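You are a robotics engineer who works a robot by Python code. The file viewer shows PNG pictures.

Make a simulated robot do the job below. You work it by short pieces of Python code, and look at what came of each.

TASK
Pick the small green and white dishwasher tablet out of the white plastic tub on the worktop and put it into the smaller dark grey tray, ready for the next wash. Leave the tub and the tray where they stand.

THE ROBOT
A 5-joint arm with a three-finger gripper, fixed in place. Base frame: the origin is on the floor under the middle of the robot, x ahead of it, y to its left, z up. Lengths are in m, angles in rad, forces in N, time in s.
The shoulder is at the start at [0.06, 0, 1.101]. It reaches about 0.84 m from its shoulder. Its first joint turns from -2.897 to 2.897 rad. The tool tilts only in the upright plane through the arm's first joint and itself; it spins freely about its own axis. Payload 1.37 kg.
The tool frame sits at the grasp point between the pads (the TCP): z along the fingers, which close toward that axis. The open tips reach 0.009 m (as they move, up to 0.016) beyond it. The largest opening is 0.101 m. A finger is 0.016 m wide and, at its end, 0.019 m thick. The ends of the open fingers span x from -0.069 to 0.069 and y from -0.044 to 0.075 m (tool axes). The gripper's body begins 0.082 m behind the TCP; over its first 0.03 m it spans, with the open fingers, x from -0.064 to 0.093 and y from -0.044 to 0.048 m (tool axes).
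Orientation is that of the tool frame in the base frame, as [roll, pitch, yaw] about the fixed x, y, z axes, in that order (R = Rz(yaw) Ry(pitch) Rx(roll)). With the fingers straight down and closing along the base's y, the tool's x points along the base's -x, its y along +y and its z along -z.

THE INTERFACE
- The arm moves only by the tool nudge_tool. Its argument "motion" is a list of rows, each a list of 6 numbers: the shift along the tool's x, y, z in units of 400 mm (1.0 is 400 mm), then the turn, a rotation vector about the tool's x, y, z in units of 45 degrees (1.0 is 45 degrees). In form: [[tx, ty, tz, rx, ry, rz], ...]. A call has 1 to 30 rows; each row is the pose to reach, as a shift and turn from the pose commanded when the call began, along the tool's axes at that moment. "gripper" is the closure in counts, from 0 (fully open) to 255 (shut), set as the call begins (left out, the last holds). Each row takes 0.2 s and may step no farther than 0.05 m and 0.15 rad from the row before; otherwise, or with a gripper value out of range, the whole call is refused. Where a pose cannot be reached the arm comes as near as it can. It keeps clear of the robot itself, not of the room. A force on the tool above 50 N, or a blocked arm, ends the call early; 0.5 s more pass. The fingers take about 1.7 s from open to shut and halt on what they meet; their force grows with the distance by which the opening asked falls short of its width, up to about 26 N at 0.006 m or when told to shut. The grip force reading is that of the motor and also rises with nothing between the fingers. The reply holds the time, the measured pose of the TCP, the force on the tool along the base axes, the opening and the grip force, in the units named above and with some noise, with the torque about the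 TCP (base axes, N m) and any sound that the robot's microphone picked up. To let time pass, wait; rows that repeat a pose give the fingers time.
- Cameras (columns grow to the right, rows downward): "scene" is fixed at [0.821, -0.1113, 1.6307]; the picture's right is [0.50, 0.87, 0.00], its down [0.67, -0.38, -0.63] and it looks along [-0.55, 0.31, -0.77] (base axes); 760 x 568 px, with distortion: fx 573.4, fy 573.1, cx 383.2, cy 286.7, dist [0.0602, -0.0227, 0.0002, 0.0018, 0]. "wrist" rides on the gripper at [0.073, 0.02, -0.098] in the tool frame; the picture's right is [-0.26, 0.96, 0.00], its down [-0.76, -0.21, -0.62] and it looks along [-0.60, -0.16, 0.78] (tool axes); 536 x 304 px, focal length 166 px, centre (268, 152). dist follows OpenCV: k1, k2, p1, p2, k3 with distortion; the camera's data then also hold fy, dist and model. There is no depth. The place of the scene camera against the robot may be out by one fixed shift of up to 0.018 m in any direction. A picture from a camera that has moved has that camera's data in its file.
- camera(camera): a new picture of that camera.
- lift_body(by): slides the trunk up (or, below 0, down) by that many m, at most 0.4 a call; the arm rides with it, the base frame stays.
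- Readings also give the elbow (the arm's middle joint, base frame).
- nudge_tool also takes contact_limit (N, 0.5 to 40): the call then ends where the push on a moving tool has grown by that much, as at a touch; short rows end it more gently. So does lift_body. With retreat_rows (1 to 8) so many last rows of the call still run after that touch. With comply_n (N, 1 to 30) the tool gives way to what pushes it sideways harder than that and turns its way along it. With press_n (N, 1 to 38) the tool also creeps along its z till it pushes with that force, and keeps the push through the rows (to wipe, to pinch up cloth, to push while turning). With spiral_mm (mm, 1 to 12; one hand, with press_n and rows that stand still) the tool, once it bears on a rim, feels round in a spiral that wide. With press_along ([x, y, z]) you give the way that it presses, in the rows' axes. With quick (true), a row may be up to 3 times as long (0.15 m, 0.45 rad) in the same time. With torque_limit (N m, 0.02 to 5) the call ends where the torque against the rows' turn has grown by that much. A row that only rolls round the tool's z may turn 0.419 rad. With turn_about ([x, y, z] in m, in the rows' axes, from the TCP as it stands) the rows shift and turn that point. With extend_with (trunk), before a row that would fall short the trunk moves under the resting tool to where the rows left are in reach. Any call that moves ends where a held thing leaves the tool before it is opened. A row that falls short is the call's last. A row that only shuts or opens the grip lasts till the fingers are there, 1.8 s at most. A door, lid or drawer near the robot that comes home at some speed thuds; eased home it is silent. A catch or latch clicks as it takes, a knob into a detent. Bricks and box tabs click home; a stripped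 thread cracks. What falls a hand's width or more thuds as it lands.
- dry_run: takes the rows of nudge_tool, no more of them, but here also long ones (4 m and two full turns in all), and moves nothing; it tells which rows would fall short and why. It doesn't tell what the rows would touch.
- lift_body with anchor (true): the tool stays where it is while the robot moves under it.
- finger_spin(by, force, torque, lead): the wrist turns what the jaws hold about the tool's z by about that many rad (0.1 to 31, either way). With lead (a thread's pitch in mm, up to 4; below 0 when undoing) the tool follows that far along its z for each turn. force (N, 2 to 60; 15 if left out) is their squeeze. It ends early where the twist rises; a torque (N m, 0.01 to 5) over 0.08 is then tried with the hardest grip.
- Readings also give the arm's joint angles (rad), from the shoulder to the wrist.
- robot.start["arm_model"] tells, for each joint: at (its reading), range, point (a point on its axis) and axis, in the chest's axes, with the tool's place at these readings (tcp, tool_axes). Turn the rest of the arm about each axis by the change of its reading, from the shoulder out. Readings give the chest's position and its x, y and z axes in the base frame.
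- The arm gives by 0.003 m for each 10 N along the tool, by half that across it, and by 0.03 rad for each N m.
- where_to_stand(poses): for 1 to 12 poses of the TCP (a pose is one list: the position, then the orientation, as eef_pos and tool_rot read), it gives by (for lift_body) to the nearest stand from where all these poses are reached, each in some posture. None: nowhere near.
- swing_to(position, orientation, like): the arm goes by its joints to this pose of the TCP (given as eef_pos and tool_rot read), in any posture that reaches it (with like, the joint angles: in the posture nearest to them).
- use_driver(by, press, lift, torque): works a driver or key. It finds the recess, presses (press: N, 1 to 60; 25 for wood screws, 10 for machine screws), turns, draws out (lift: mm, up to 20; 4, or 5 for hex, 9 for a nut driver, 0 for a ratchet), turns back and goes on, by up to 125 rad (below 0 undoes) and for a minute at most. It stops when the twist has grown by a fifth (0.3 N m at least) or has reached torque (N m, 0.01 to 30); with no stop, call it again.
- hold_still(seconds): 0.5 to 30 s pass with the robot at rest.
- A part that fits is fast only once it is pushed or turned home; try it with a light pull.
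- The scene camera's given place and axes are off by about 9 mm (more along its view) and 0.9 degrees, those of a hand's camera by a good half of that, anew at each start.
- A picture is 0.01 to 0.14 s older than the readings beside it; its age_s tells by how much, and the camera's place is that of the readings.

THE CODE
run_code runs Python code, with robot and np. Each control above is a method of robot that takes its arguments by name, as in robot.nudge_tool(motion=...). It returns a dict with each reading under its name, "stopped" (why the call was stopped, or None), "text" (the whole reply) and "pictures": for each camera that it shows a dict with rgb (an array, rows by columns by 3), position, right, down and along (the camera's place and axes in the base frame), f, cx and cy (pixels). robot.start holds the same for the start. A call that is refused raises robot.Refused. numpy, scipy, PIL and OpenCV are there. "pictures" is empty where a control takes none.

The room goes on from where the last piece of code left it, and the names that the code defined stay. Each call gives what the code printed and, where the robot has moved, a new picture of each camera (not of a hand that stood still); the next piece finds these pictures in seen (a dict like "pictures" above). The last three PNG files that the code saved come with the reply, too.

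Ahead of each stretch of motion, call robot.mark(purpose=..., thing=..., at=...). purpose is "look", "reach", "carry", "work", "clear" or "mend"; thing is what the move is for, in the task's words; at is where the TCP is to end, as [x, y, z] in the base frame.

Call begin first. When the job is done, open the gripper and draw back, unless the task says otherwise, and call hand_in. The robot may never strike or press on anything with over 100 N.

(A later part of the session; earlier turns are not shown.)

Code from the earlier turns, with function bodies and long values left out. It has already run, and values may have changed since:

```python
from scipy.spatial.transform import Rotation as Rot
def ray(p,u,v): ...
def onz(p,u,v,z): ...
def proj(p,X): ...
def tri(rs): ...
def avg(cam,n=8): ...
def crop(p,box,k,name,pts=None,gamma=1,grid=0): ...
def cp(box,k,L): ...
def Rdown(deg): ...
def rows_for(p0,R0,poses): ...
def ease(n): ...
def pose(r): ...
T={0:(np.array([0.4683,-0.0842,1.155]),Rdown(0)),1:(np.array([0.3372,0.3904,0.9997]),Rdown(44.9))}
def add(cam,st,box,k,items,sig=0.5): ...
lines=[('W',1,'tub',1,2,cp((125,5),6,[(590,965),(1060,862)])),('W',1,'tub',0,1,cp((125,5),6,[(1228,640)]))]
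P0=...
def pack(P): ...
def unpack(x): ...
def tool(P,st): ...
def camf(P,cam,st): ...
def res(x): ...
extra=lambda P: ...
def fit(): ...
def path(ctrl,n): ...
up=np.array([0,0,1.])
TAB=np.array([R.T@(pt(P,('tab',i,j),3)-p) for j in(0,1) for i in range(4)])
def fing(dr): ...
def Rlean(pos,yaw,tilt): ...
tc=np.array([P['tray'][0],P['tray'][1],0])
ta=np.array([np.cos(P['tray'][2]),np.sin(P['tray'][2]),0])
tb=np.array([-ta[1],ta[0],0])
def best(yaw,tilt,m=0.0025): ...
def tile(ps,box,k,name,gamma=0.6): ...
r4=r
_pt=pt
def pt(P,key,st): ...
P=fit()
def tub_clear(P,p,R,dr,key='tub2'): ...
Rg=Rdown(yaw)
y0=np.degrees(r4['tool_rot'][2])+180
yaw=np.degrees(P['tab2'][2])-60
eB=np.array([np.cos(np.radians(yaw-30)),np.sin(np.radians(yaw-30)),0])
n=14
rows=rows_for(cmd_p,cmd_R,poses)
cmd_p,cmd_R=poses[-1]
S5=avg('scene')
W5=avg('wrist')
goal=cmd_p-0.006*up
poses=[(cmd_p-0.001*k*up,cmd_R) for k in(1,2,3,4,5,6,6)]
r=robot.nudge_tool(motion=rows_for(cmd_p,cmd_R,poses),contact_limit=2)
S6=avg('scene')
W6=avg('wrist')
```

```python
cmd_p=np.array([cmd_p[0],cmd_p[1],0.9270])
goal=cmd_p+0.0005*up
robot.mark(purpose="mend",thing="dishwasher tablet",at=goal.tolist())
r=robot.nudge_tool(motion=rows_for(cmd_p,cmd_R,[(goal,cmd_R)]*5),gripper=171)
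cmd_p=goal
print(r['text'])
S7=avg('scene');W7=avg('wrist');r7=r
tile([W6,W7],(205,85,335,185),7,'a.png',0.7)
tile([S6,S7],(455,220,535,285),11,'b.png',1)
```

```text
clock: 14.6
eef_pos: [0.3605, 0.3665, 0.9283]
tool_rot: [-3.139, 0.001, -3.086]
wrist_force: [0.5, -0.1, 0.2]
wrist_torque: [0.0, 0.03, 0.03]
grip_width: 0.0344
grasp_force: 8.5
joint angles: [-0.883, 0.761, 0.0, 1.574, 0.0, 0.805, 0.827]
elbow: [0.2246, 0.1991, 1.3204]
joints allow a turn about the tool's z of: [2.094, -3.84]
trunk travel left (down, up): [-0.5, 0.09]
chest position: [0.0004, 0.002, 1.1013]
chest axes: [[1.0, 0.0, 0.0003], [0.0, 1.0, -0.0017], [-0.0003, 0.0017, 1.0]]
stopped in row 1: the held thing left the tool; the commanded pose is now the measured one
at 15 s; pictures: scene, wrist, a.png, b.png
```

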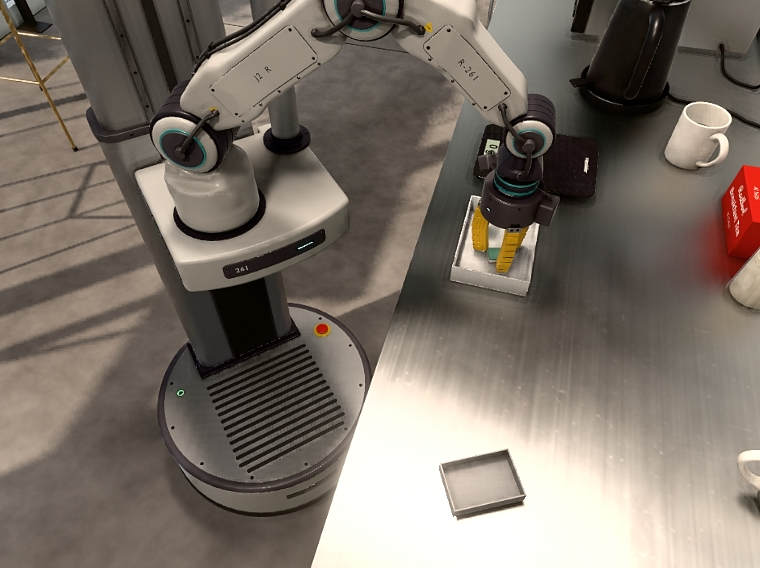

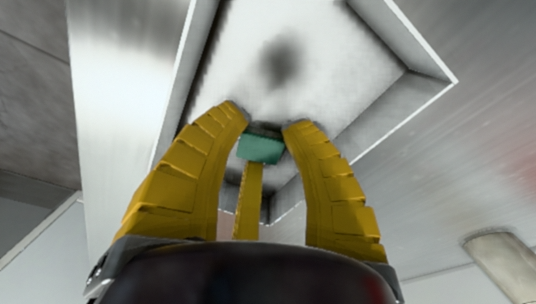

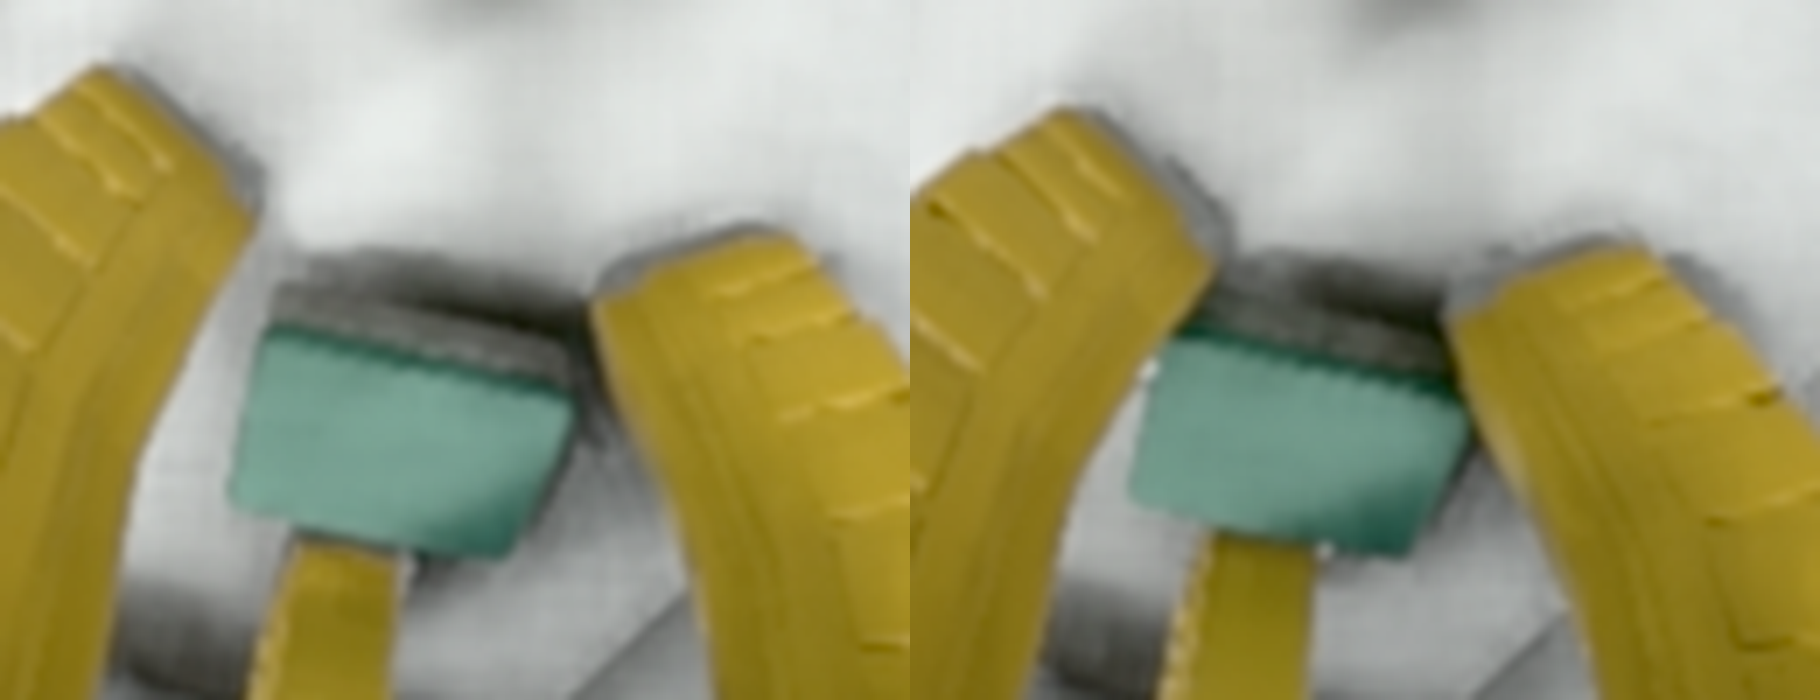

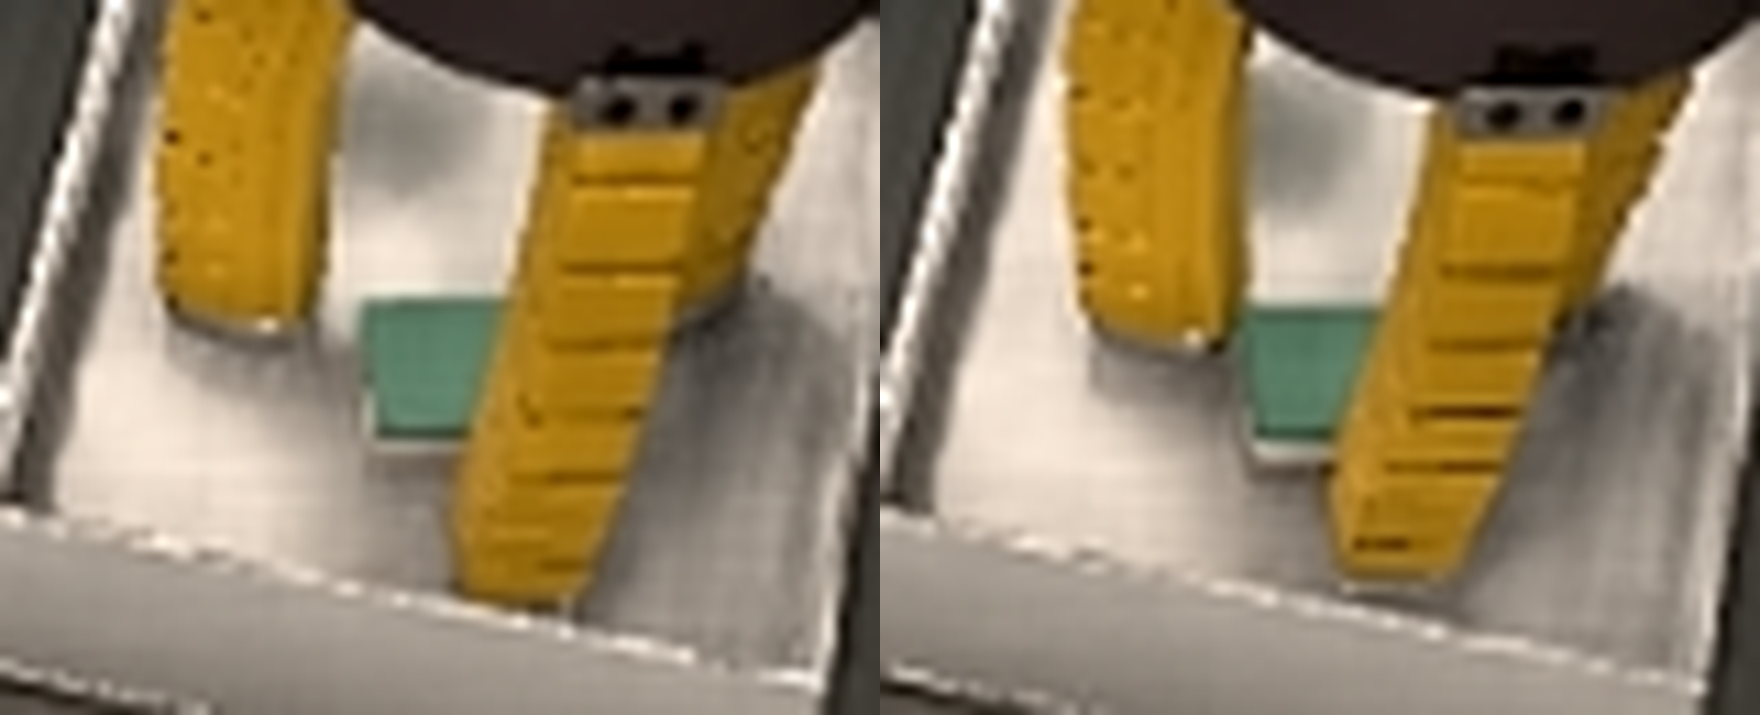

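```python
cmd_p,cmd_R=np.array([0.3598,0.3668,0.9281]),Rdown(yaw)
goal=cmd_p+0.012*up
robot.mark(purpose="mend",thing="dishwasher tablet",at=goal.tolist())
poses=[(cmd_p+0.012*e*up,cmd_R) for e in ease(5)]
r=robot.nudge_tool(motion=rows_for(cmd_p,cmd_R,poses))
cmd_p=goal
print(r['text'])
S8=avg('scene');W8=avg('wrist');r8=r
tile([W7,W8],(205,85,335,185),7,'a.png',0.7)
tile([S7,S8],(455,215,535,285),11,'b.png',1)
```

```text
clock: 15.9
eef_pos: [0.3608, 0.3678, 0.9409]
tool_rot: [-3.139, 0.001, -3.086]
wrist_force: [0.6, 0.5, -0.1]
wrist_torque: [0.01, -0.01, 0.02]
grip_width: 0.0331
grasp_force: 9.6
joint angles: [-0.885, 0.744, 0.0, 1.557, 0.0, 0.841, 0.827]
elbow: [0.2197, 0.1971, 1.3247]
joints allow a turn about the tool's z of: [2.094, -3.84]
trunk travel left (down, up): [-0.5, 0.09]
chest position: [0.0004, 0.002, 1.1013]
chest axes: [[1.0, 0.0, 0.0002], [0.0, 1.0, -0.0018], [-0.0002, 0.0018, 1.0]]
at 16 s; pictures: scene, wrist, a.png, b.png
```

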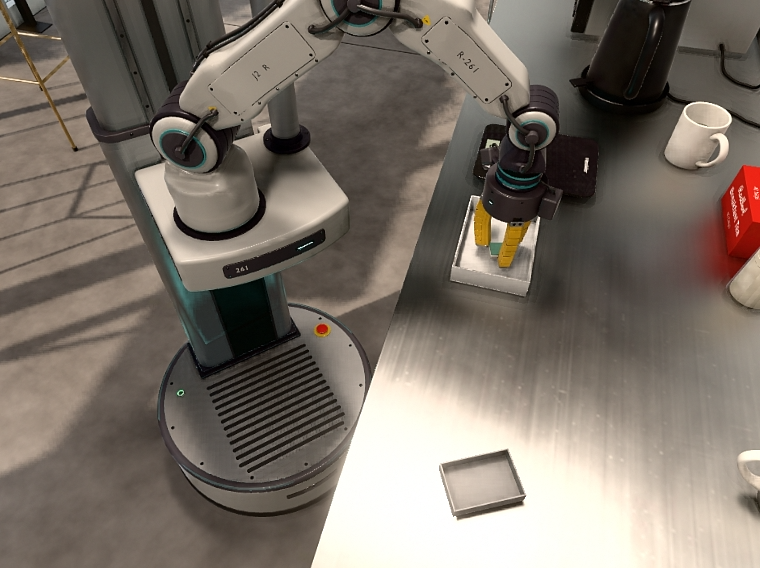

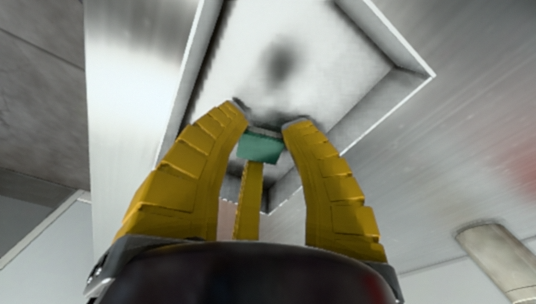

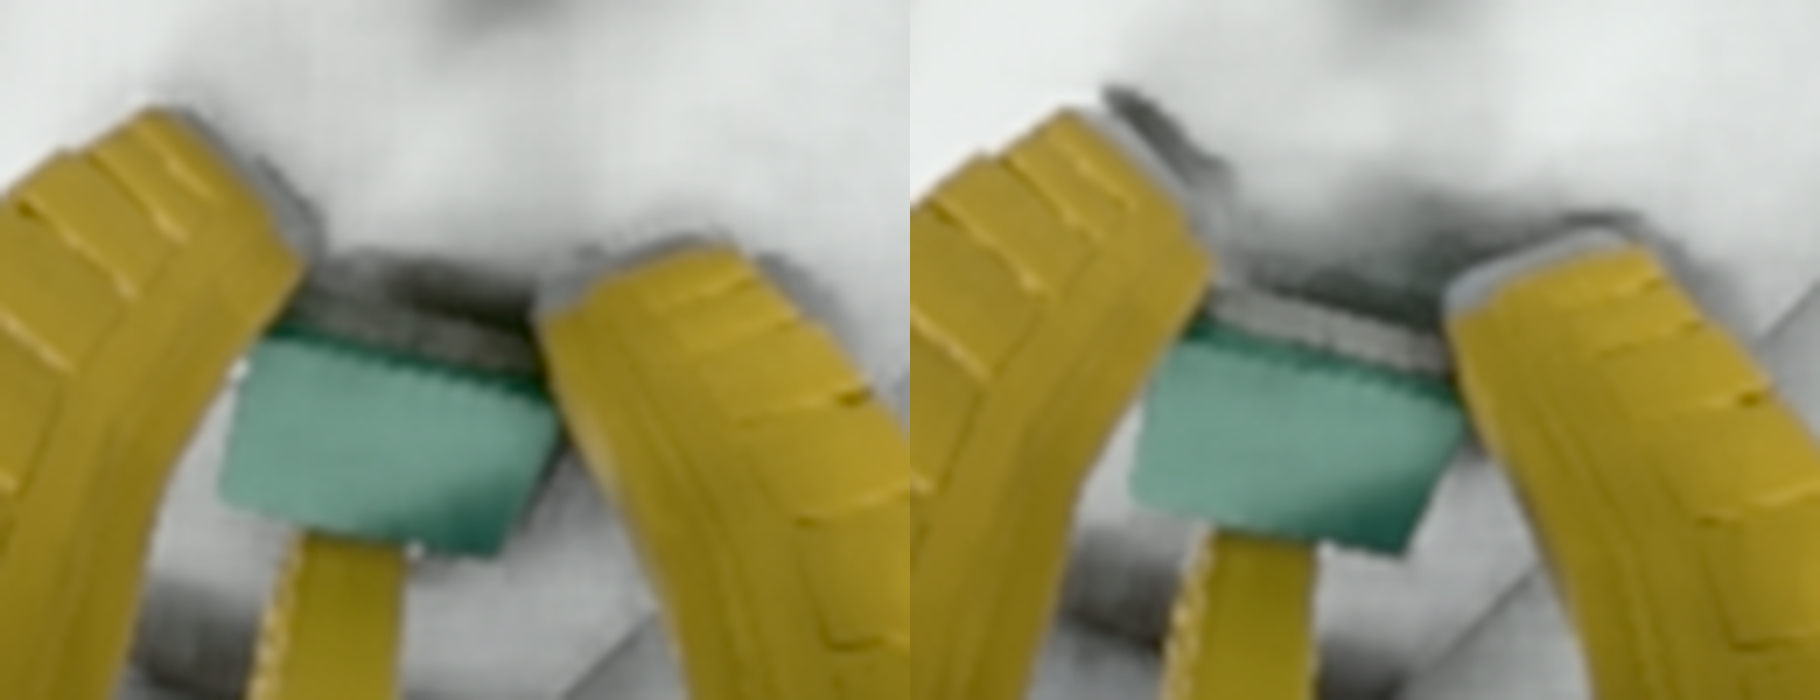

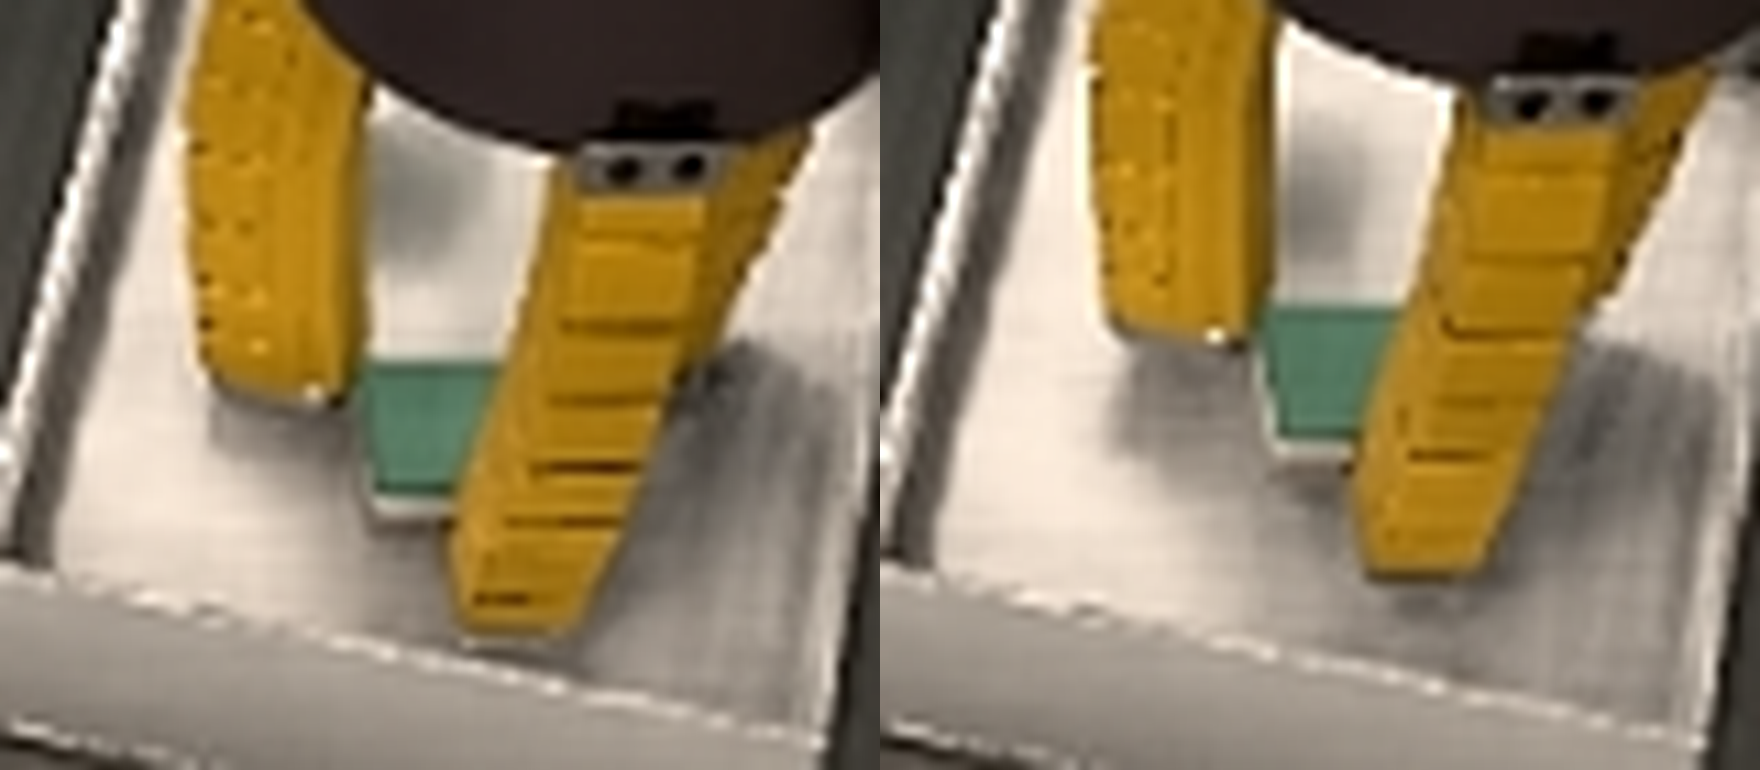

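```python
def green(p,box):
    a=p['rgb'][box[1]:box[3],box[0]:box[2]].astype(float)
    g=(a[...,1]-a[...,0])/(a[...,1]+10);m=np.clip((g-0.08)/0.15,0,1)
    yy,xx=np.mgrid[box[1]:box[3],box[0]:box[2]];return m.sum(),(m*xx).sum()/m.sum(),(m*yy).sum()/m.sum()
for W in(W7,W8): print(green(W,(225,120,300,175)))
c=camf(P,'W',3);p,R=tool(P,3)
Q=[]
for u,v in cp((205,85),7,[(1172-910,337),(1468-910,402),(1403-910,557),(1130-910,498)]):
    o,d=ray(c,u,v);o=R.T@(o-p);d=R.T@d;Q.append(o+d*(0.0074-o[2])/d[2])
Q=np.array(Q);print(Q,Q.mean(0),np.linalg.norm(Q-np.roll(Q,1,0),axis=1))
M=Rot.from_euler('z',120,degrees=True).as_matrix();TAB0=TAB.copy();TAB=TAB0@M.T;print(TAB[4:],TAB[4:].mean(0))
for y in(12,13,14,15,16):print(y,best(y,6.5))
yt=14;tilt=6.5
b=best(yt,tilt)
goal=tc+ta*0.000+tb*b[3]+up*0.966
pts=path([cmd_p,cmd_p+.04*up,cmd_p+.07*up,cmd_p+.07*up,goal+.03*up,goal+.02*up,goal],22)
fr=np.linalg.norm(pts[:,:2]-cmd_p[:2],axis=1)/np.linalg.norm(goal[:2]-cmd_p[:2])
poses=[(p,Rlean(p,yaw+(yt-yaw)*f,tilt*f)) for p,f in zip(pts,fr)]
for p,R in poses[:9]:print(p,np.array(tub_clear(P,p,R,0)))
rows=rows_for(cmd_p,cmd_R,poses)
print(goal,robot.dry_run(motion=rows)['text'])
```

```text
(np.float64(1256.7416882053337), np.float64(260.1506005937927), np.float64(147.33339767385556))
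(np.float64(1205.1994207158689), np.float64(259.9033160557833), np.float64(146.78327343820922))
[[ 0.0143 -0.0106  0.0074]
 [-0.0023  0.0181  0.0074]
 [-0.0232  0.0055  0.0074]
 [-0.0054 -0.0235  0.0074]] [-0.0042 -0.0026  0.0074] [0.0236 0.0332 0.0244 0.034 ]
[[-0.0247  0.0061  0.0074]
 [-0.0067 -0.0243  0.0074]
 [ 0.0144 -0.0119  0.0074]
 [-0.0035  0.0185  0.0074]] [-0.0051 -0.0029  0.0074]
12 [ 0.0197  0.0175 -0.004  -0.002   0.9462  0.0051]
13 [ 0.0159  0.0137  0.     -0.002   0.9423  0.0054]
14 [ 0.0149  0.0127  0.     -0.002   0.9413  0.0057]
15 [ 0.015   0.0129  0.002  -0.002   0.9414  0.0055]
16 [ 0.0165  0.0143  0.002  -0.002   0.9429  0.0052]
[0.3598 0.3668 0.9427] [0.0168 0.0242]
[0.3598 0.3668 0.9502] [0.0168 0.0242]
[0.3602 0.3665 0.9621] [0.0167 0.0238]
[0.3635 0.3637 0.9772] [0.0164 0.0195]
[0.375  0.3543 0.989 ] [0.0152 0.0047]
[0.3915 0.3407 0.9949] [ 0.0136 -0.0165]
[0.4103 0.3251 0.9979] [ 0.0117 -0.0408]
[0.4308 0.3082 0.9994] [ 0.0097 -0.0671]
[0.4525 0.2904 0.9999] [ 0.0075 -0.0949]
[0.6584 0.1206 0.966 ] every row is in reach
at 16 s; pictures: scene, wrist
```

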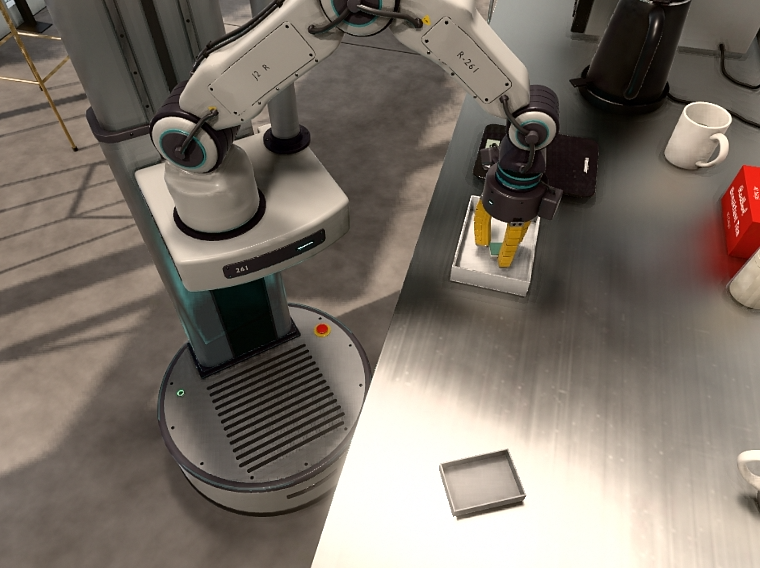

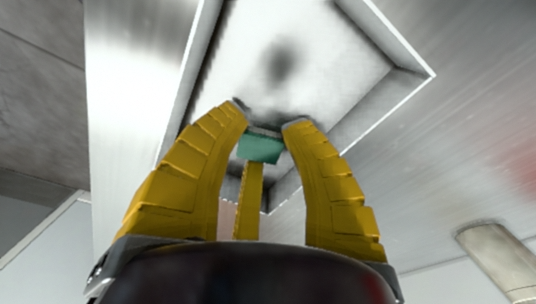

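```python
from scipy.ndimage import map_coordinates
def edges(W):
    a=W['rgb'].astype(float);out=[]
    C=np.array(cp((205,85),7,[(262,337),(558,402),(493,557),(220,498)]))
    for i,fs in((0,(.3,.5,.7)),(1,(.5,.7)),(2,(.15,.85)),(3,(.15,.35))):
        A,B=C[i],C[(i+1)%4];d=(B-A)/np.linalg.norm(B-A);n=np.array([d[1],-d[0]])
        for f in fs:
            s_=np.arange(-4,4.01,.1);prof=0
            for w in np.arange(-2,2.1,1):
                q=A+(B-A)*f+w*d+s_[:,None]*n
                ch=[map_coordinates(a[...,k],[q[:,1],q[:,0]],order=3) for k in range(3)]
                prof=prof+(ch[1]-ch[0])
            hi=prof[:10].mean();lo=prof[-8:].mean();out.append(-4+.1*np.clip((prof-lo)/(hi-lo),0,1).sum())
    return np.array(out)
print(edges(W7));print(edges(W8));print(edges(W8)-edges(W7))
tile([W7,W8],(230,115,295,175),14,'a.png',0.7)
```

```text
[1.705  1.2465 1.1611 1.1926 1.0494 0.6015 0.8463 0.6467 0.9439]
[ 2.0717  1.7361  1.5775  0.236  -0.0315 -0.238   0.7046  0.7907  1.1669]
[ 0.3667  0.4896  0.4164 -0.9565 -1.0809 -0.8395 -0.1418  0.144   0.2231]
at 16 s; pictures: a.png
```

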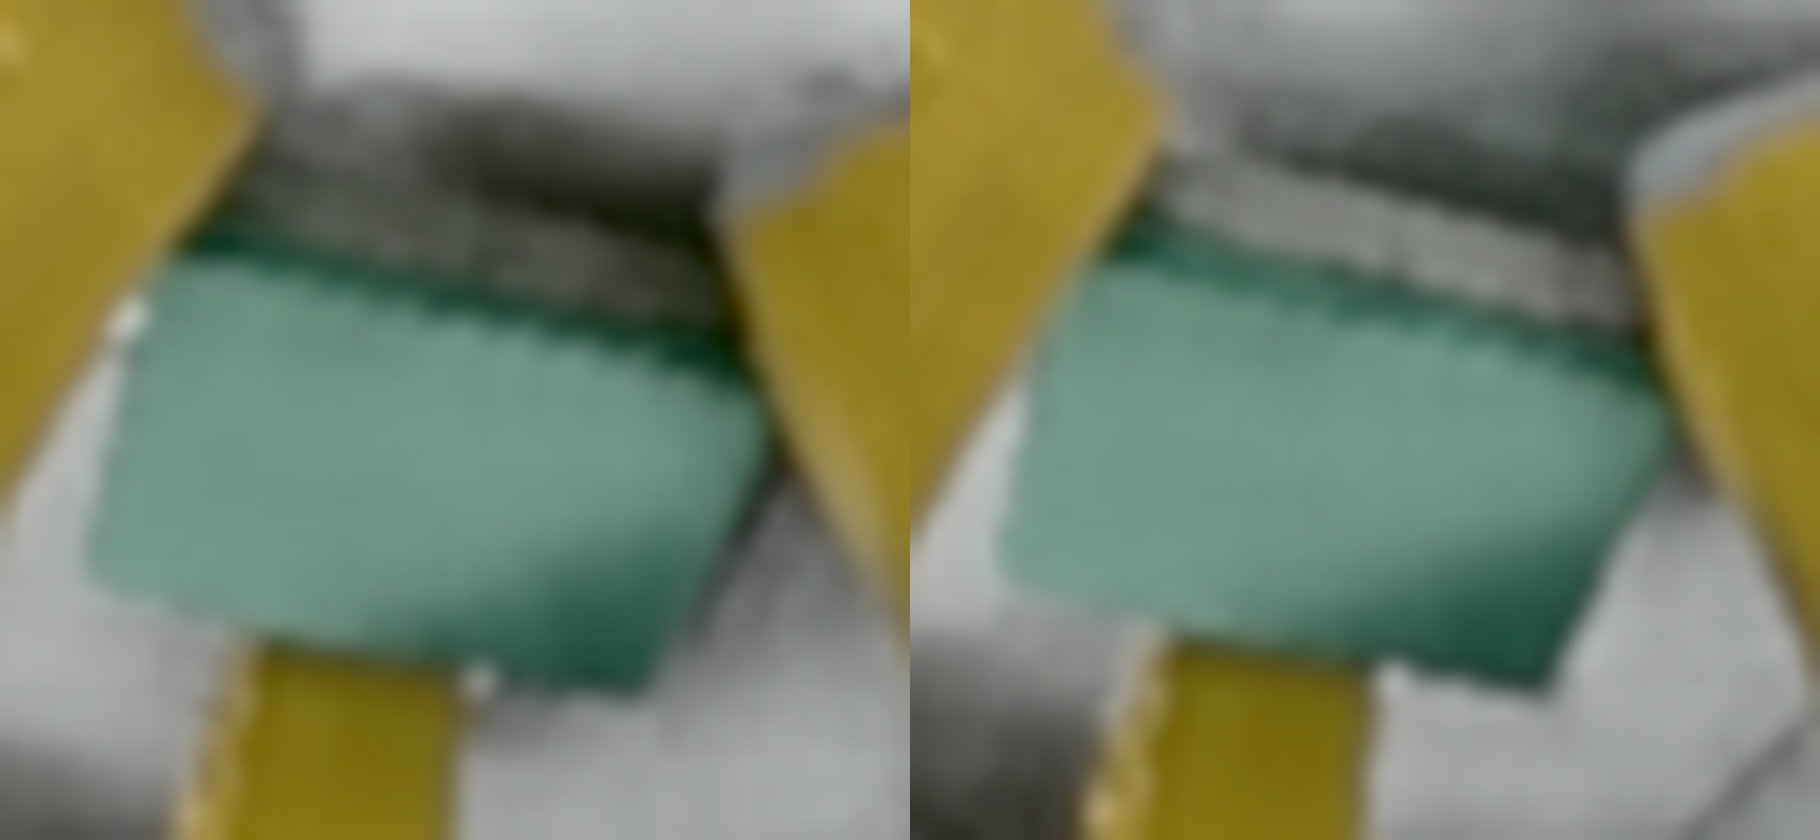

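```python
r=robot.hold_still(seconds=1.5);print(r['text'])
W9=avg('wrist');print(edges(W9)-edges(W8),green(W9,(225,120,300,175)))
tile([W8,W9],(230,115,295,175),14,'a.png',0.7)
```

```text
clock: 17.4
eef_pos: [0.3608, 0.3676, 0.9406]
tool_rot: [-3.139, 0.001, -3.086]
wrist_force: [-0.2, 0.6, 0.3]
mean force: [-0.09, -0.1, -0.24]
wrist_torque: [-0.01, 0.0, -0.01]
grip_width: 0.0331
grasp_force: 9.7
joint angles: [-0.883, 0.744, 0.0, 1.557, 0.0, 0.841, 0.827]
elbow: [0.2197, 0.1971, 1.3247]
trunk travel left (down, up): [-0.5, 0.09]
chest position: [0.0004, 0.002, 1.1013]
chest axes: [[1.0, 0.0, 0.0002], [0.0, 1.0, -0.0018], [-0.0002, 0.0018, 1.0]]
[-0.032  -0.0402  0.015  -0.0064 -0.0675  0.0145  0.0425 -0.0094 -0.0317] (np.float64(1208.1836764231512), np.float64(259.93656445627516), np.float64(146.72901492192423))
at 17 s; pictures: scene, wrist, a.png
```

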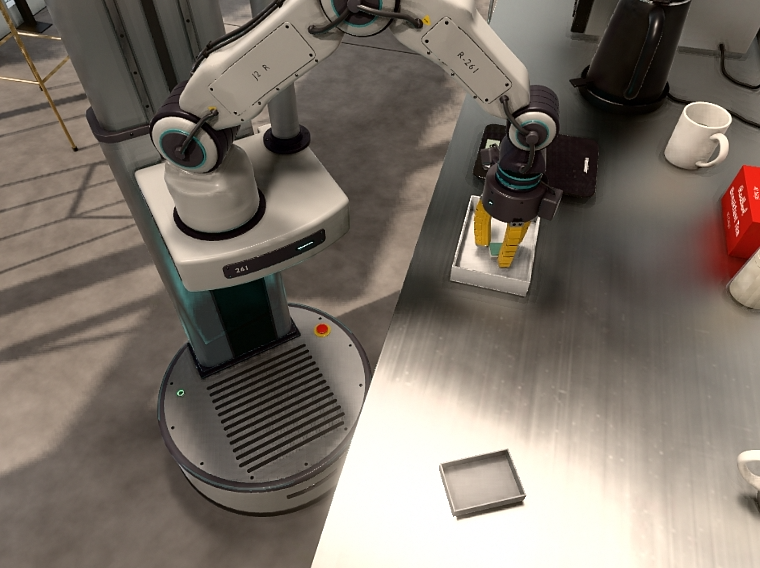

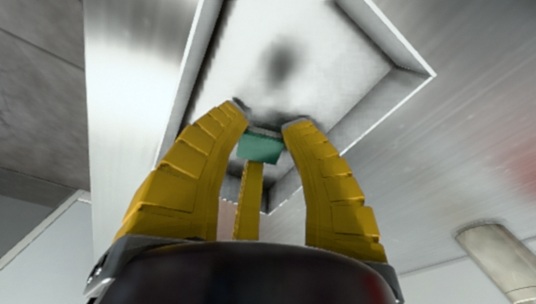

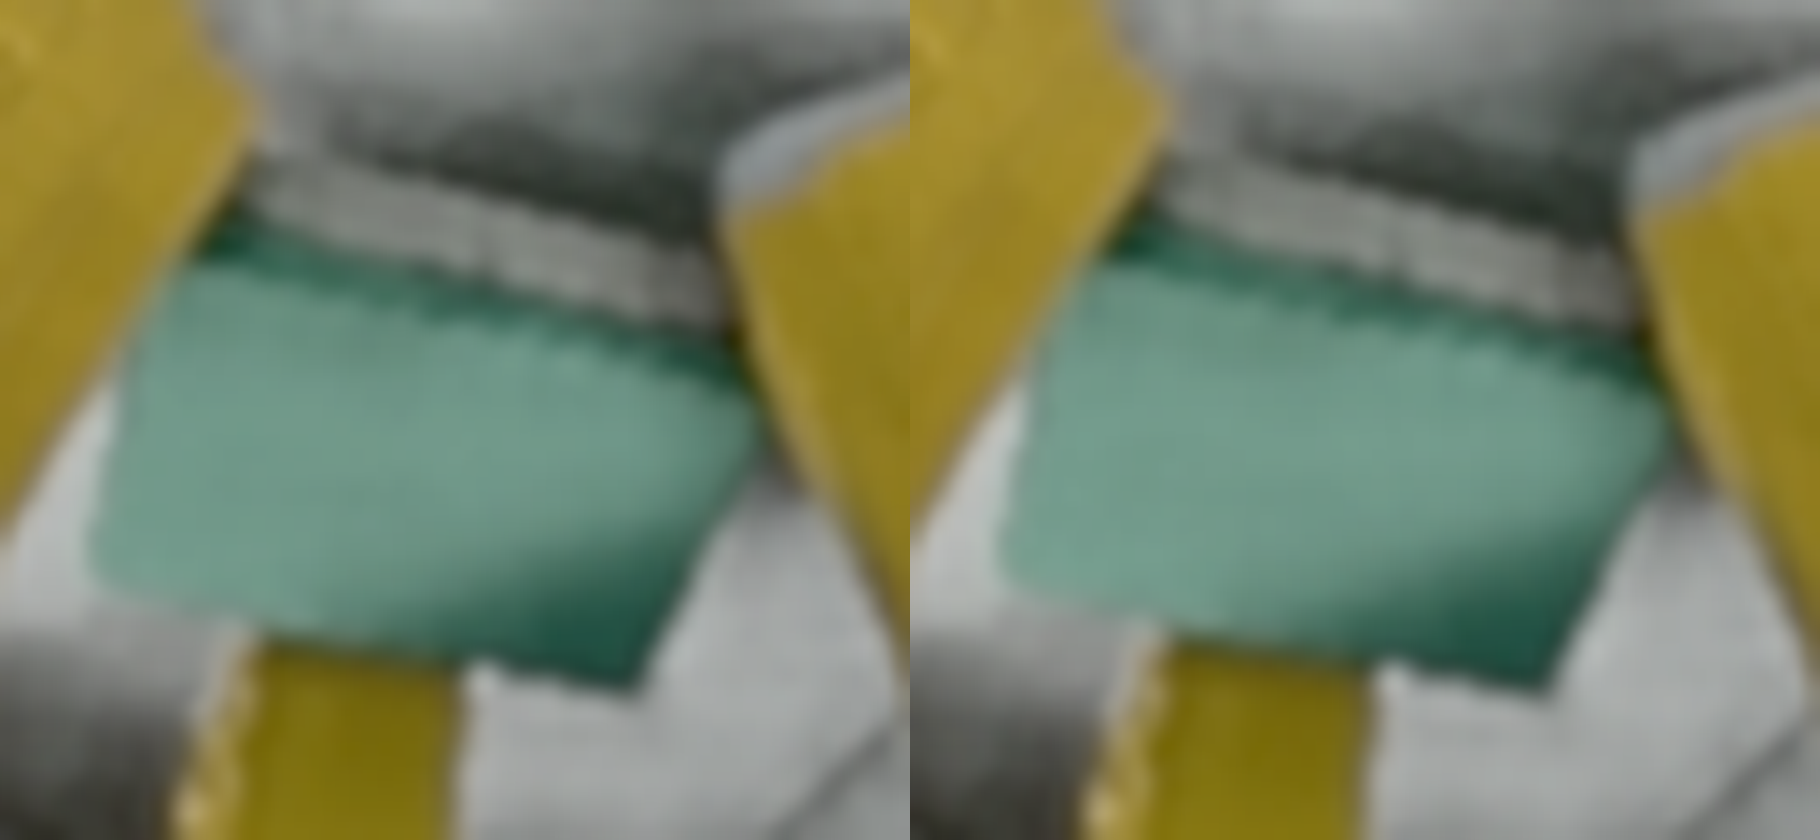

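```python
cmd_p=np.array([0.3607,0.3675,0.9407])
goal=tc+tb*-0.002+up*0.964
pts=path([cmd_p,cmd_p+.04*up,cmd_p+.06*up,cmd_p+.06*up,goal+.02*up,goal+.012*up,goal],24)
fr=np.linalg.norm(pts[:,:2]-cmd_p[:2],axis=1)/np.linalg.norm(goal[:2]-cmd_p[:2])
poses=[(p,Rlean(p,yaw+(yt-yaw)*f,tilt*f)) for p,f in zip(pts,fr)]
assert all(p[2]>0.975 or min(tub_clear(P,p,R,0))>0.012 for p,R in poses[:12])
rows=rows_for(cmd_p,cmd_R,poses)
assert 'every row is in reach' in robot.dry_run(motion=rows)['text']
robot.mark(purpose="carry",thing="dishwasher tablet",at=goal.tolist())
r=robot.nudge_tool(motion=rows)
cmd_p,cmd_R=poses[-1]
print(goal,Rot.from_matrix(cmd_R).as_euler('xyz'),r['text'])
S10=avg('scene');W10=avg('wrist');r10=r
crop(W10,(160,50,360,210),7,'a.png',gamma=0.8)
crop(S10,(420,410,550,530),9,'b.png')
print(edges(W10)-edges(W9))
```

```text
[0.6584 0.1206 0.964 ] [-3.1361  0.1133 -2.8969] clock: 23.4
eef_pos: [0.6574, 0.1216, 0.9633]
tool_rot: [-3.135, 0.109, -2.899]
wrist_force: [0.0, -0.5, -0.3]
wrist_torque: [0.02, -0.01, 0.04]
grip_width: 0.0331
grasp_force: 9.2
joint angles: [-0.199, 1.11, 0.0, 0.675, 0.0, 1.244, -0.044]
elbow: [0.3703, 0.0621, 1.2188]
joints allow a turn about the tool's z of: [2.967, -2.967]
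trunk travel left (down, up): [-0.5, 0.09]
chest position: [0.0004, 0.0009, 1.1]
chest axes: [[1.0, 0.0, -0.0006], [0.0, 1.0, -0.001], [0.0006, 0.001, 1.0]]
[-0.8098 -0.8021 -0.815   0.114   0.3053  0.2447  0.0648  0.2523 -0.1328]
at 23 s; pictures: scene, wrist, a.png, b.png
```

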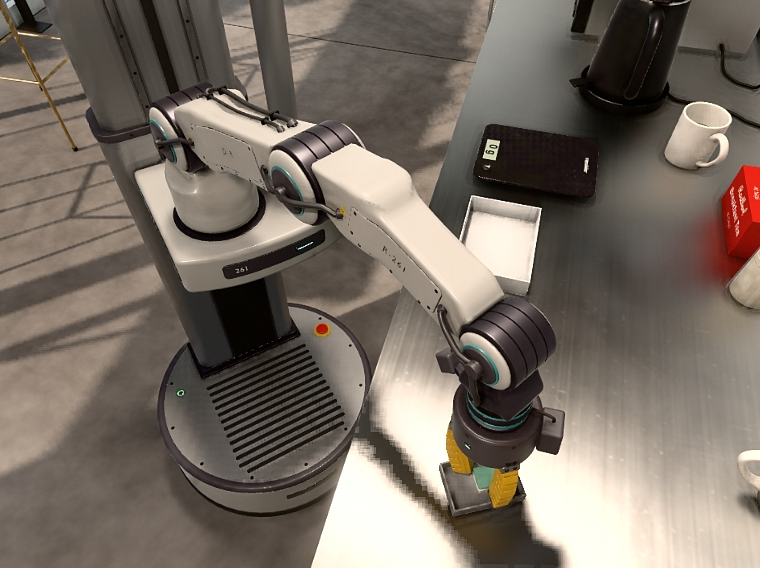

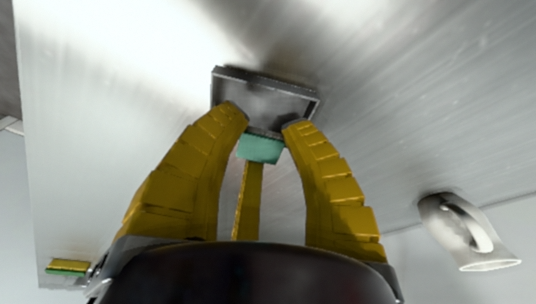

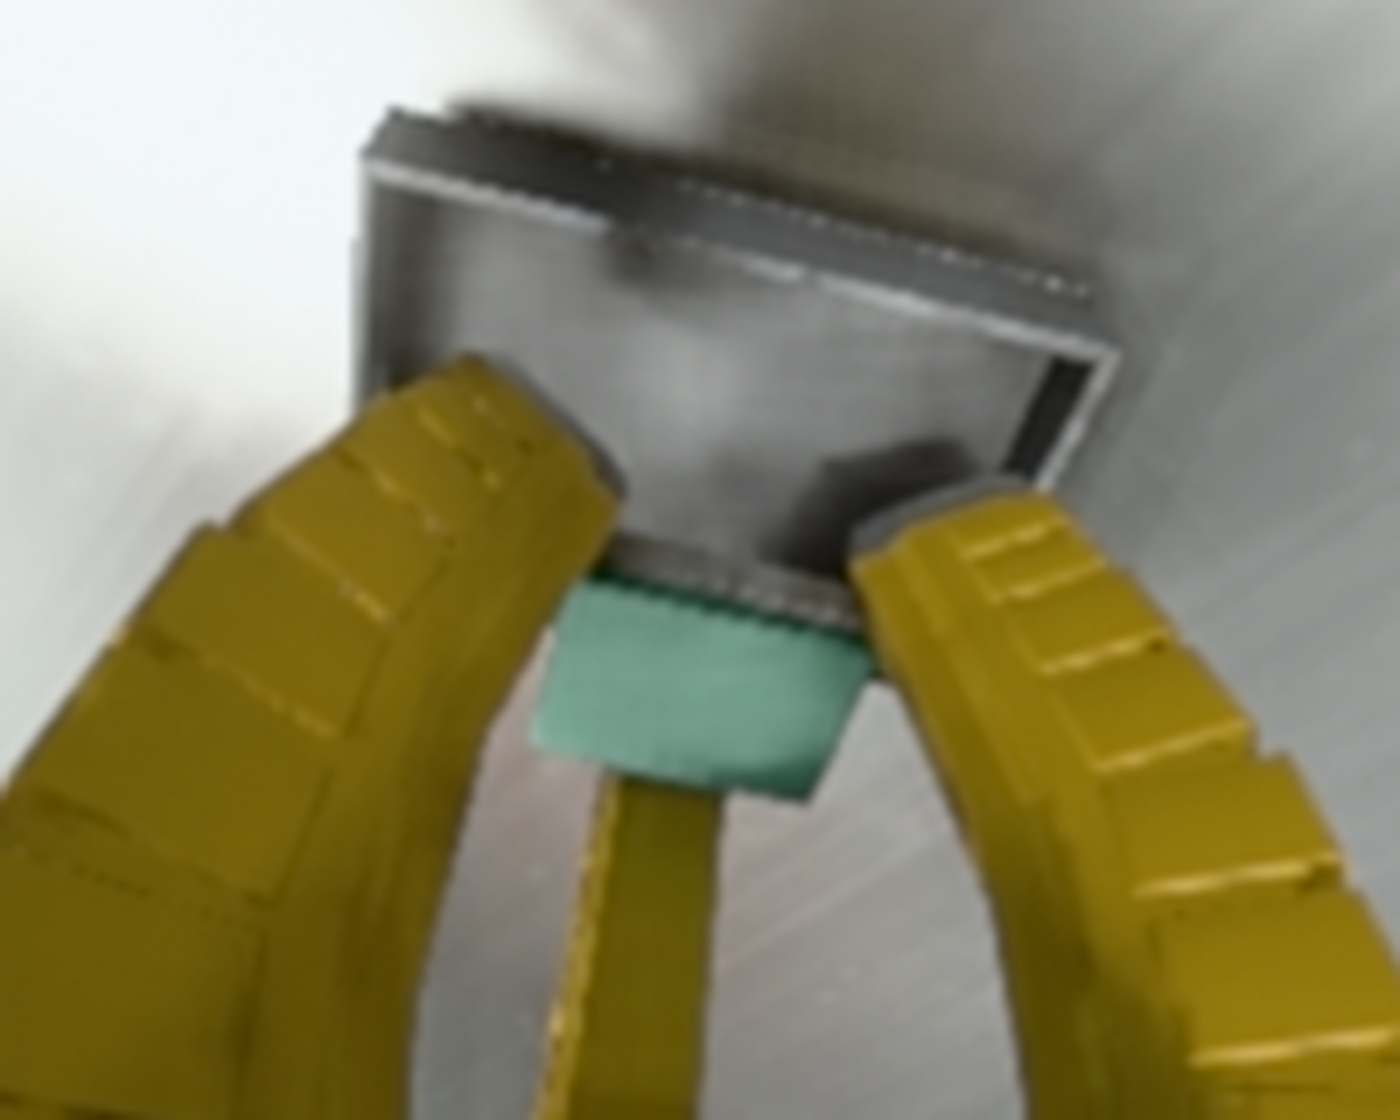

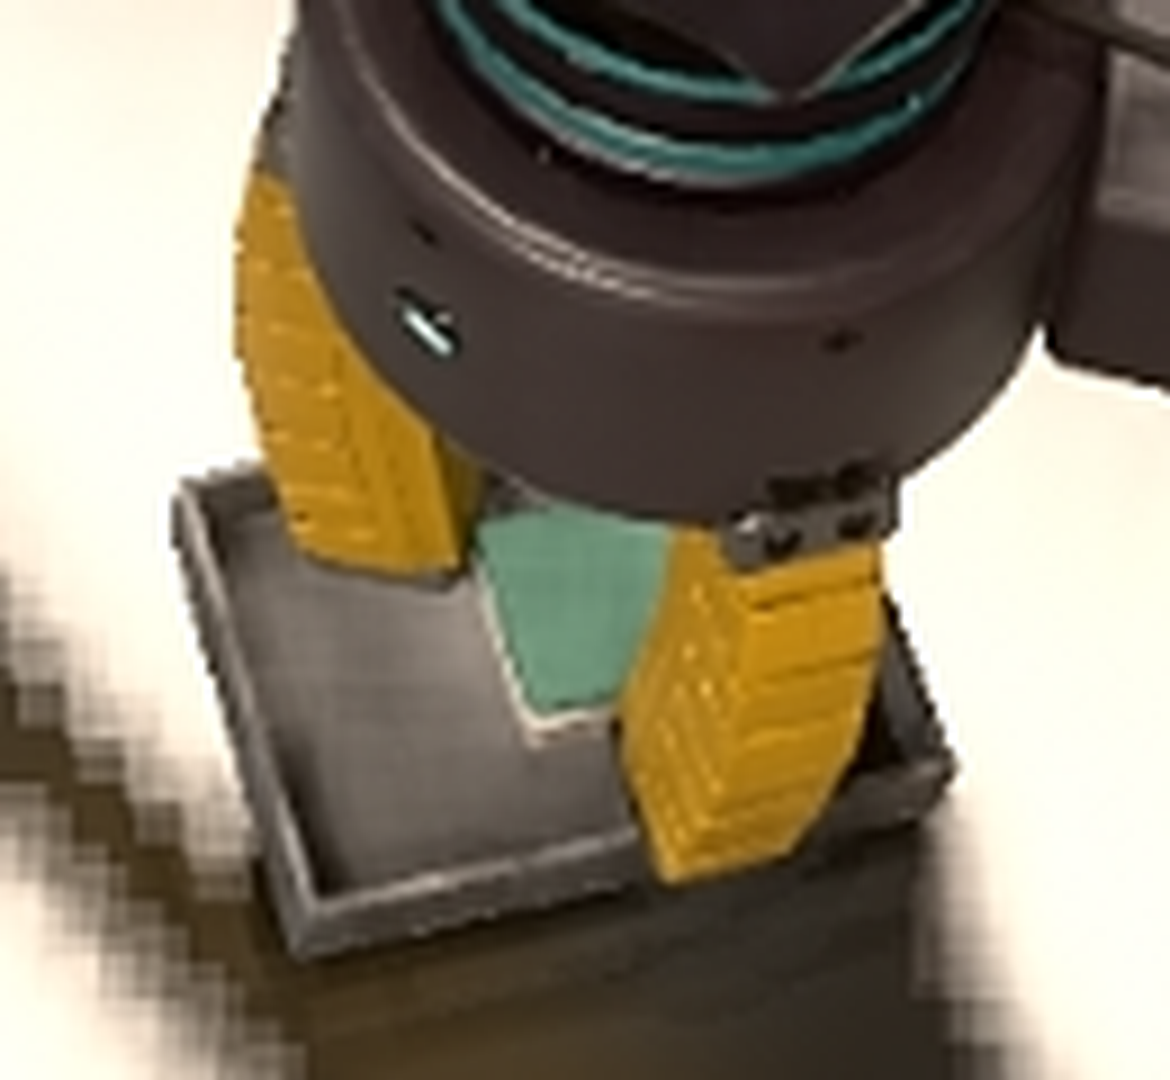

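```python
T[10]=(np.array([0.6578,0.1212,0.9636]),pose(r10)[1]);P0['d10']=[0]*6
_pt2=pt
def pt(P,key,st):
    if st==10 and key[0] in 'ABC':
        Q=dict(P);Q['f10']=P['f3'];return _pt2(Q,key,st)
    return _pt2(P,key,st)
add('W',10,(160,50),7,[(('tray',0,1),(368,168)),(('tray',1,1),(1108,352)),(('tray',0,0),(395,112)),(('tray',1,0),(1093,297))],0.6)
lines+=[('W',10,'tray',0,3,cp((160,50),7,[(358,380)])),('W',10,'tray',1,2,cp((160,50),7,[(1045,478)]))]
add('S',10,(420,410),9,[(('B',1,1),(668,885)),(('B',1,-1),(785,855)),(('B',0,1),(622,748)),(('C',0,-1),(455,568)),(('C',1,-1),(305,552))],1.0)
P=fit()
tc=np.array([P['tray'][0],P['tray'][1],0]);ta=np.array([np.cos(P['tray'][2]),np.sin(P['tray'][2]),0]);tb=np.array([-ta[1],ta[0],0])
zr=P['z'][0]+P['tray'][5];zf=P['z'][0]+.0025
p,R=tool(P,10);print('tcp in tray',(p-tc)@ta,(p-tc)@tb,p[2],zr)
print(best(14,6.3))
for db in(-.001,-.002,-.003):
  for dr in(0,.004):
    G=fing(dr)@R.T+ta*.001+tb*db;a=G@ta;b=G@tb;n=len(G)//3
    over=(np.abs(b)>.0275)&(np.abs(b)<.031)
    k=np.r_[0:n,2*n:3*n];low=k[G[k,2]+0.9412<zr+.001]
    print(db,dr,'TCP z at rim touch',zr-G[over,2].min(),'inner fingers a',a[low].min(),a[low].max(),'b',b[low].max(),'tablet b',((TAB@R.T)@tb+db).min())
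```

```text
st [-0.0031 -0.0044 -0.0151] +- [0.0023 0.0019 0.004 ]
sr [ 0.0025 -0.0142  0.0039] +- [0.003  0.0032 0.0018]
wt [ 0.0004  0.0068 -0.0005] +- [0.0005 0.0004 0.0037]
wr [ 0.0068 -0.0005  0.0046] +- [0.0023 0.0032 0.0022]
z [0.9051] +- [0.0039]
fl [0.003] +- [0.0006]
tab [0.3466 0.3749 0.7888 0.0352 0.0246 0.0116] +- [0.0005 0.0005 0.0069 0.0003 0.0003 0.0005]
tub [0.3466 0.3747 0.788  0.1185 0.1678 0.0345] +- [0.0005 0.0005 0.0028 0.0005 0.0006 0.0006]
tray [0.6555 0.1206 1.2836 0.0882 0.0579 0.0171] +- [0.0007 0.0006 0.0043 0.0005 0.0005 0.0007]
f0 [0.0598 0.0098 0.0784 0.0009] +- [0.0006 0.0039 0.0005 0.0039]
f1 [0.0327 0.0138 0.0528 0.015 ] +- [0.0005 0.0039 0.0005 0.0039]
hw [0.0071] +- [0.0002]
d0 [-0.0001  0.      0.     -0.0006 -0.     -0.0005] +- [0.0007 0.0006 0.0007 0.0019 0.0019 0.0019]
d1 [-0.0001  0.0001  0.001  -0.0001 -0.0003  0.0001] +- [0.0004 0.0004 0.0006 0.0018 0.0019 0.0017]
d2 [-0.0003 -0.0005 -0.0008 -0.0003  0.0001 -0.001 ] +- [0.0004 0.0004 0.0005 0.0019 0.002  0.0019]
f2 [0.0257 0.0119 0.046  0.0155] +- [0.0005 0.0039 0.0005 0.0039]
d3 [-0.     -0.0004 -0.     -0.0001  0.      0.0002] +- [0.0004 0.0004 0.0005 0.002  0.002  0.002 ]
f3 [0.0192 0.0116 0.0389 0.0168] +- [0.0005 0.0039 0.0004 0.0039]
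d4 [ 0.0003  0.0005 -0.0002  0.0004  0.      0.0004] +- [0.0005 0.0005 0.0006 0.0019 0.002  0.002 ]
f4 [0.0116 0.0093 0.0305 0.0164] +- [0.0005 0.0039 0.0006 0.0039]
tab2 [0.3636 0.3645 1.0998] +- [0.0005 0.0006 0.0124]
tub2 [0.3466 0.3722 0.7858] +- [0.0006 0.0006 0.0045]
d10 [0.0002 0.0002 0.     0.     0.0002 0.0002] +- [0.0006 0.0006 0.0006 0.002  0.002  0.0019]
('W', 1, ('tub', 0, 1)) [ 0.4794 -1.2107]
('W', 1, ('tray', 2, 0)) [-1.9203  0.1474]
('W', 1, ('A', 1, -1)) [-1.4131 -0.6403]
('S', 0, ('B', 1, 1)) [0.8636 1.1521]
('S', 0, ('B', 1, -1)) [-1.2883  1.275 ]
('S', 0, ('B', 0, -1)) [-0.0151 -2.8897]
('S', 0, ('A', 0, 1)) [0.109  1.5503]
('W', 0, ('C', 0, 1)) [ 0.0587 -1.7133]
('W', 0, ('A', 1, -1)) [-0.8876  1.496 ]
('W', 2, ('A', 1, -1)) [-1.011   0.5286]
('W', 2, ('B', 0, -1)) [0.5615 1.0699]
('S', 2, ('B', 1, -1)) [1.0974 0.184 ]
('W', 3, ('A', 1, -1)) [-1.3582 -0.4366]
('S', 3, ('C', 1, -1)) [-1.4384  0.2281]
('S', 3, ('B', 1, -1)) [ 1.1054 -0.2551]
('W', 4, ('tub2', 3, 1)) [-0.1368  1.3201]
('W', 4, ('A', 0, -1)) [ 1.3226 -0.9483]
('W', 4, ('B', 0, 1)) [ 0.3538 -1.0507]
('S', 4, ('B', 0, 1)) [ 0.0604 -1.3021]
('W', 10, ('tray', 1, 0)) [-1.5032 -0.6951]
('S', 10, ('B', 0, 1)) [-0.6994 -3.669 ]
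64.5255152925127
tcp in tray 0.0014614665897408907 -0.002167018382315307 0.9636386589119489 0.9222048940438075
[ 0.0136  0.0116  0.     -0.002   0.9395  0.0058]
-0.001 0 TCP z at rim touch 0.9352711161783482 inner fingers a -0.03598606098829051 0.03513038259573708 b 0.023921170082251118 tablet b -0.020907921990681408
-0.001 0.004 TCP z at rim touch 0.9337459349493059 inner fingers a -0.039407196211592985 -0.022253818280532005 b 0.025516269540193565 tablet b -0.020907921990681408
-0.002 0 TCP z at rim touch 0.9350276736660851 inner fingers a -0.03598606098829052 0.03513038259573707 b 0.02292117008225112 tablet b -0.02190792199068141
-0.002 0.004 TCP z at rim touch 0.9336039017973337 inner fingers a -0.03940719621159299 -0.022253818280532005 b 0.024516269540193564 tablet b -0.02190792199068141
-0.003 0 TCP z at rim touch 0.934784231153822 inner fingers a -0.03598606098829052 0.03513038259573707 b 0.021921170082251116 tablet b -0.022907921990681406
-0.003 0.004 TCP z at rim touch 0.9336039017973337 inner fingers a -0.03940719621159299 -0.022253818280532002 b 0.023516269540193566 tablet b -0.022907921990681406
at 23 s; pictures: none, as the robot has not moved
```

```python
p,R=tool(P,10)
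target=tc+ta*0.0005+tb*-0.0018+up*0.9378
goal=cmd_p+(target-p)
robot.mark(purpose="carry",thing="dishwasher tablet",at=target.tolist())
Rt=Rlean(goal,yt,tilt)
poses=[(cmd_p+(goal-cmd_p)*e,Rt) for e in ease(8)]
r=robot.nudge_tool(motion=rows_for(cmd_p,cmd_R,poses),contact_limit=2)
cmd_p,cmd_R=poses[-1]
print(target,r['text'])
S11=avg('scene');W11=avg('wrist');r11=r
crop(W11,(160,50,360,210),7,'a.png',gamma=0.8)
crop(S11,(420,410,550,530),9,'b.png')
```

```text
[0.6574 0.1206 0.9378] clock: 25.5
eef_pos: [0.6561, 0.1199, 0.9415]
tool_rot: [-3.135, 0.109, -2.899]
wrist_force: [0.4, -0.2, 0.5]
wrist_torque: [0.01, 0.03, 0.0]
grip_width: 0.0331
grasp_force: 9.3
joint angles: [-0.199, 1.126, 0.0, 0.726, 0.0, 1.178, -0.044]
elbow: [0.3719, 0.0611, 1.2137]
joints allow a turn about the tool's z of: [2.967, -2.967]
trunk travel left (down, up): [-0.5, 0.09]
chest position: [0.0004, 0.0009, 1.1]
chest axes: [[1.0, 0.0, -0.0006], [0.0, 1.0, -0.001], [0.0006, 0.001, 1.0]]
stopped in row 8: the force on the tool changed by as much as was asked; the commanded pose now lies on the row's line, as far along as the tool got
at 25 s; pictures: scene, wrist, a.png, b.png
```

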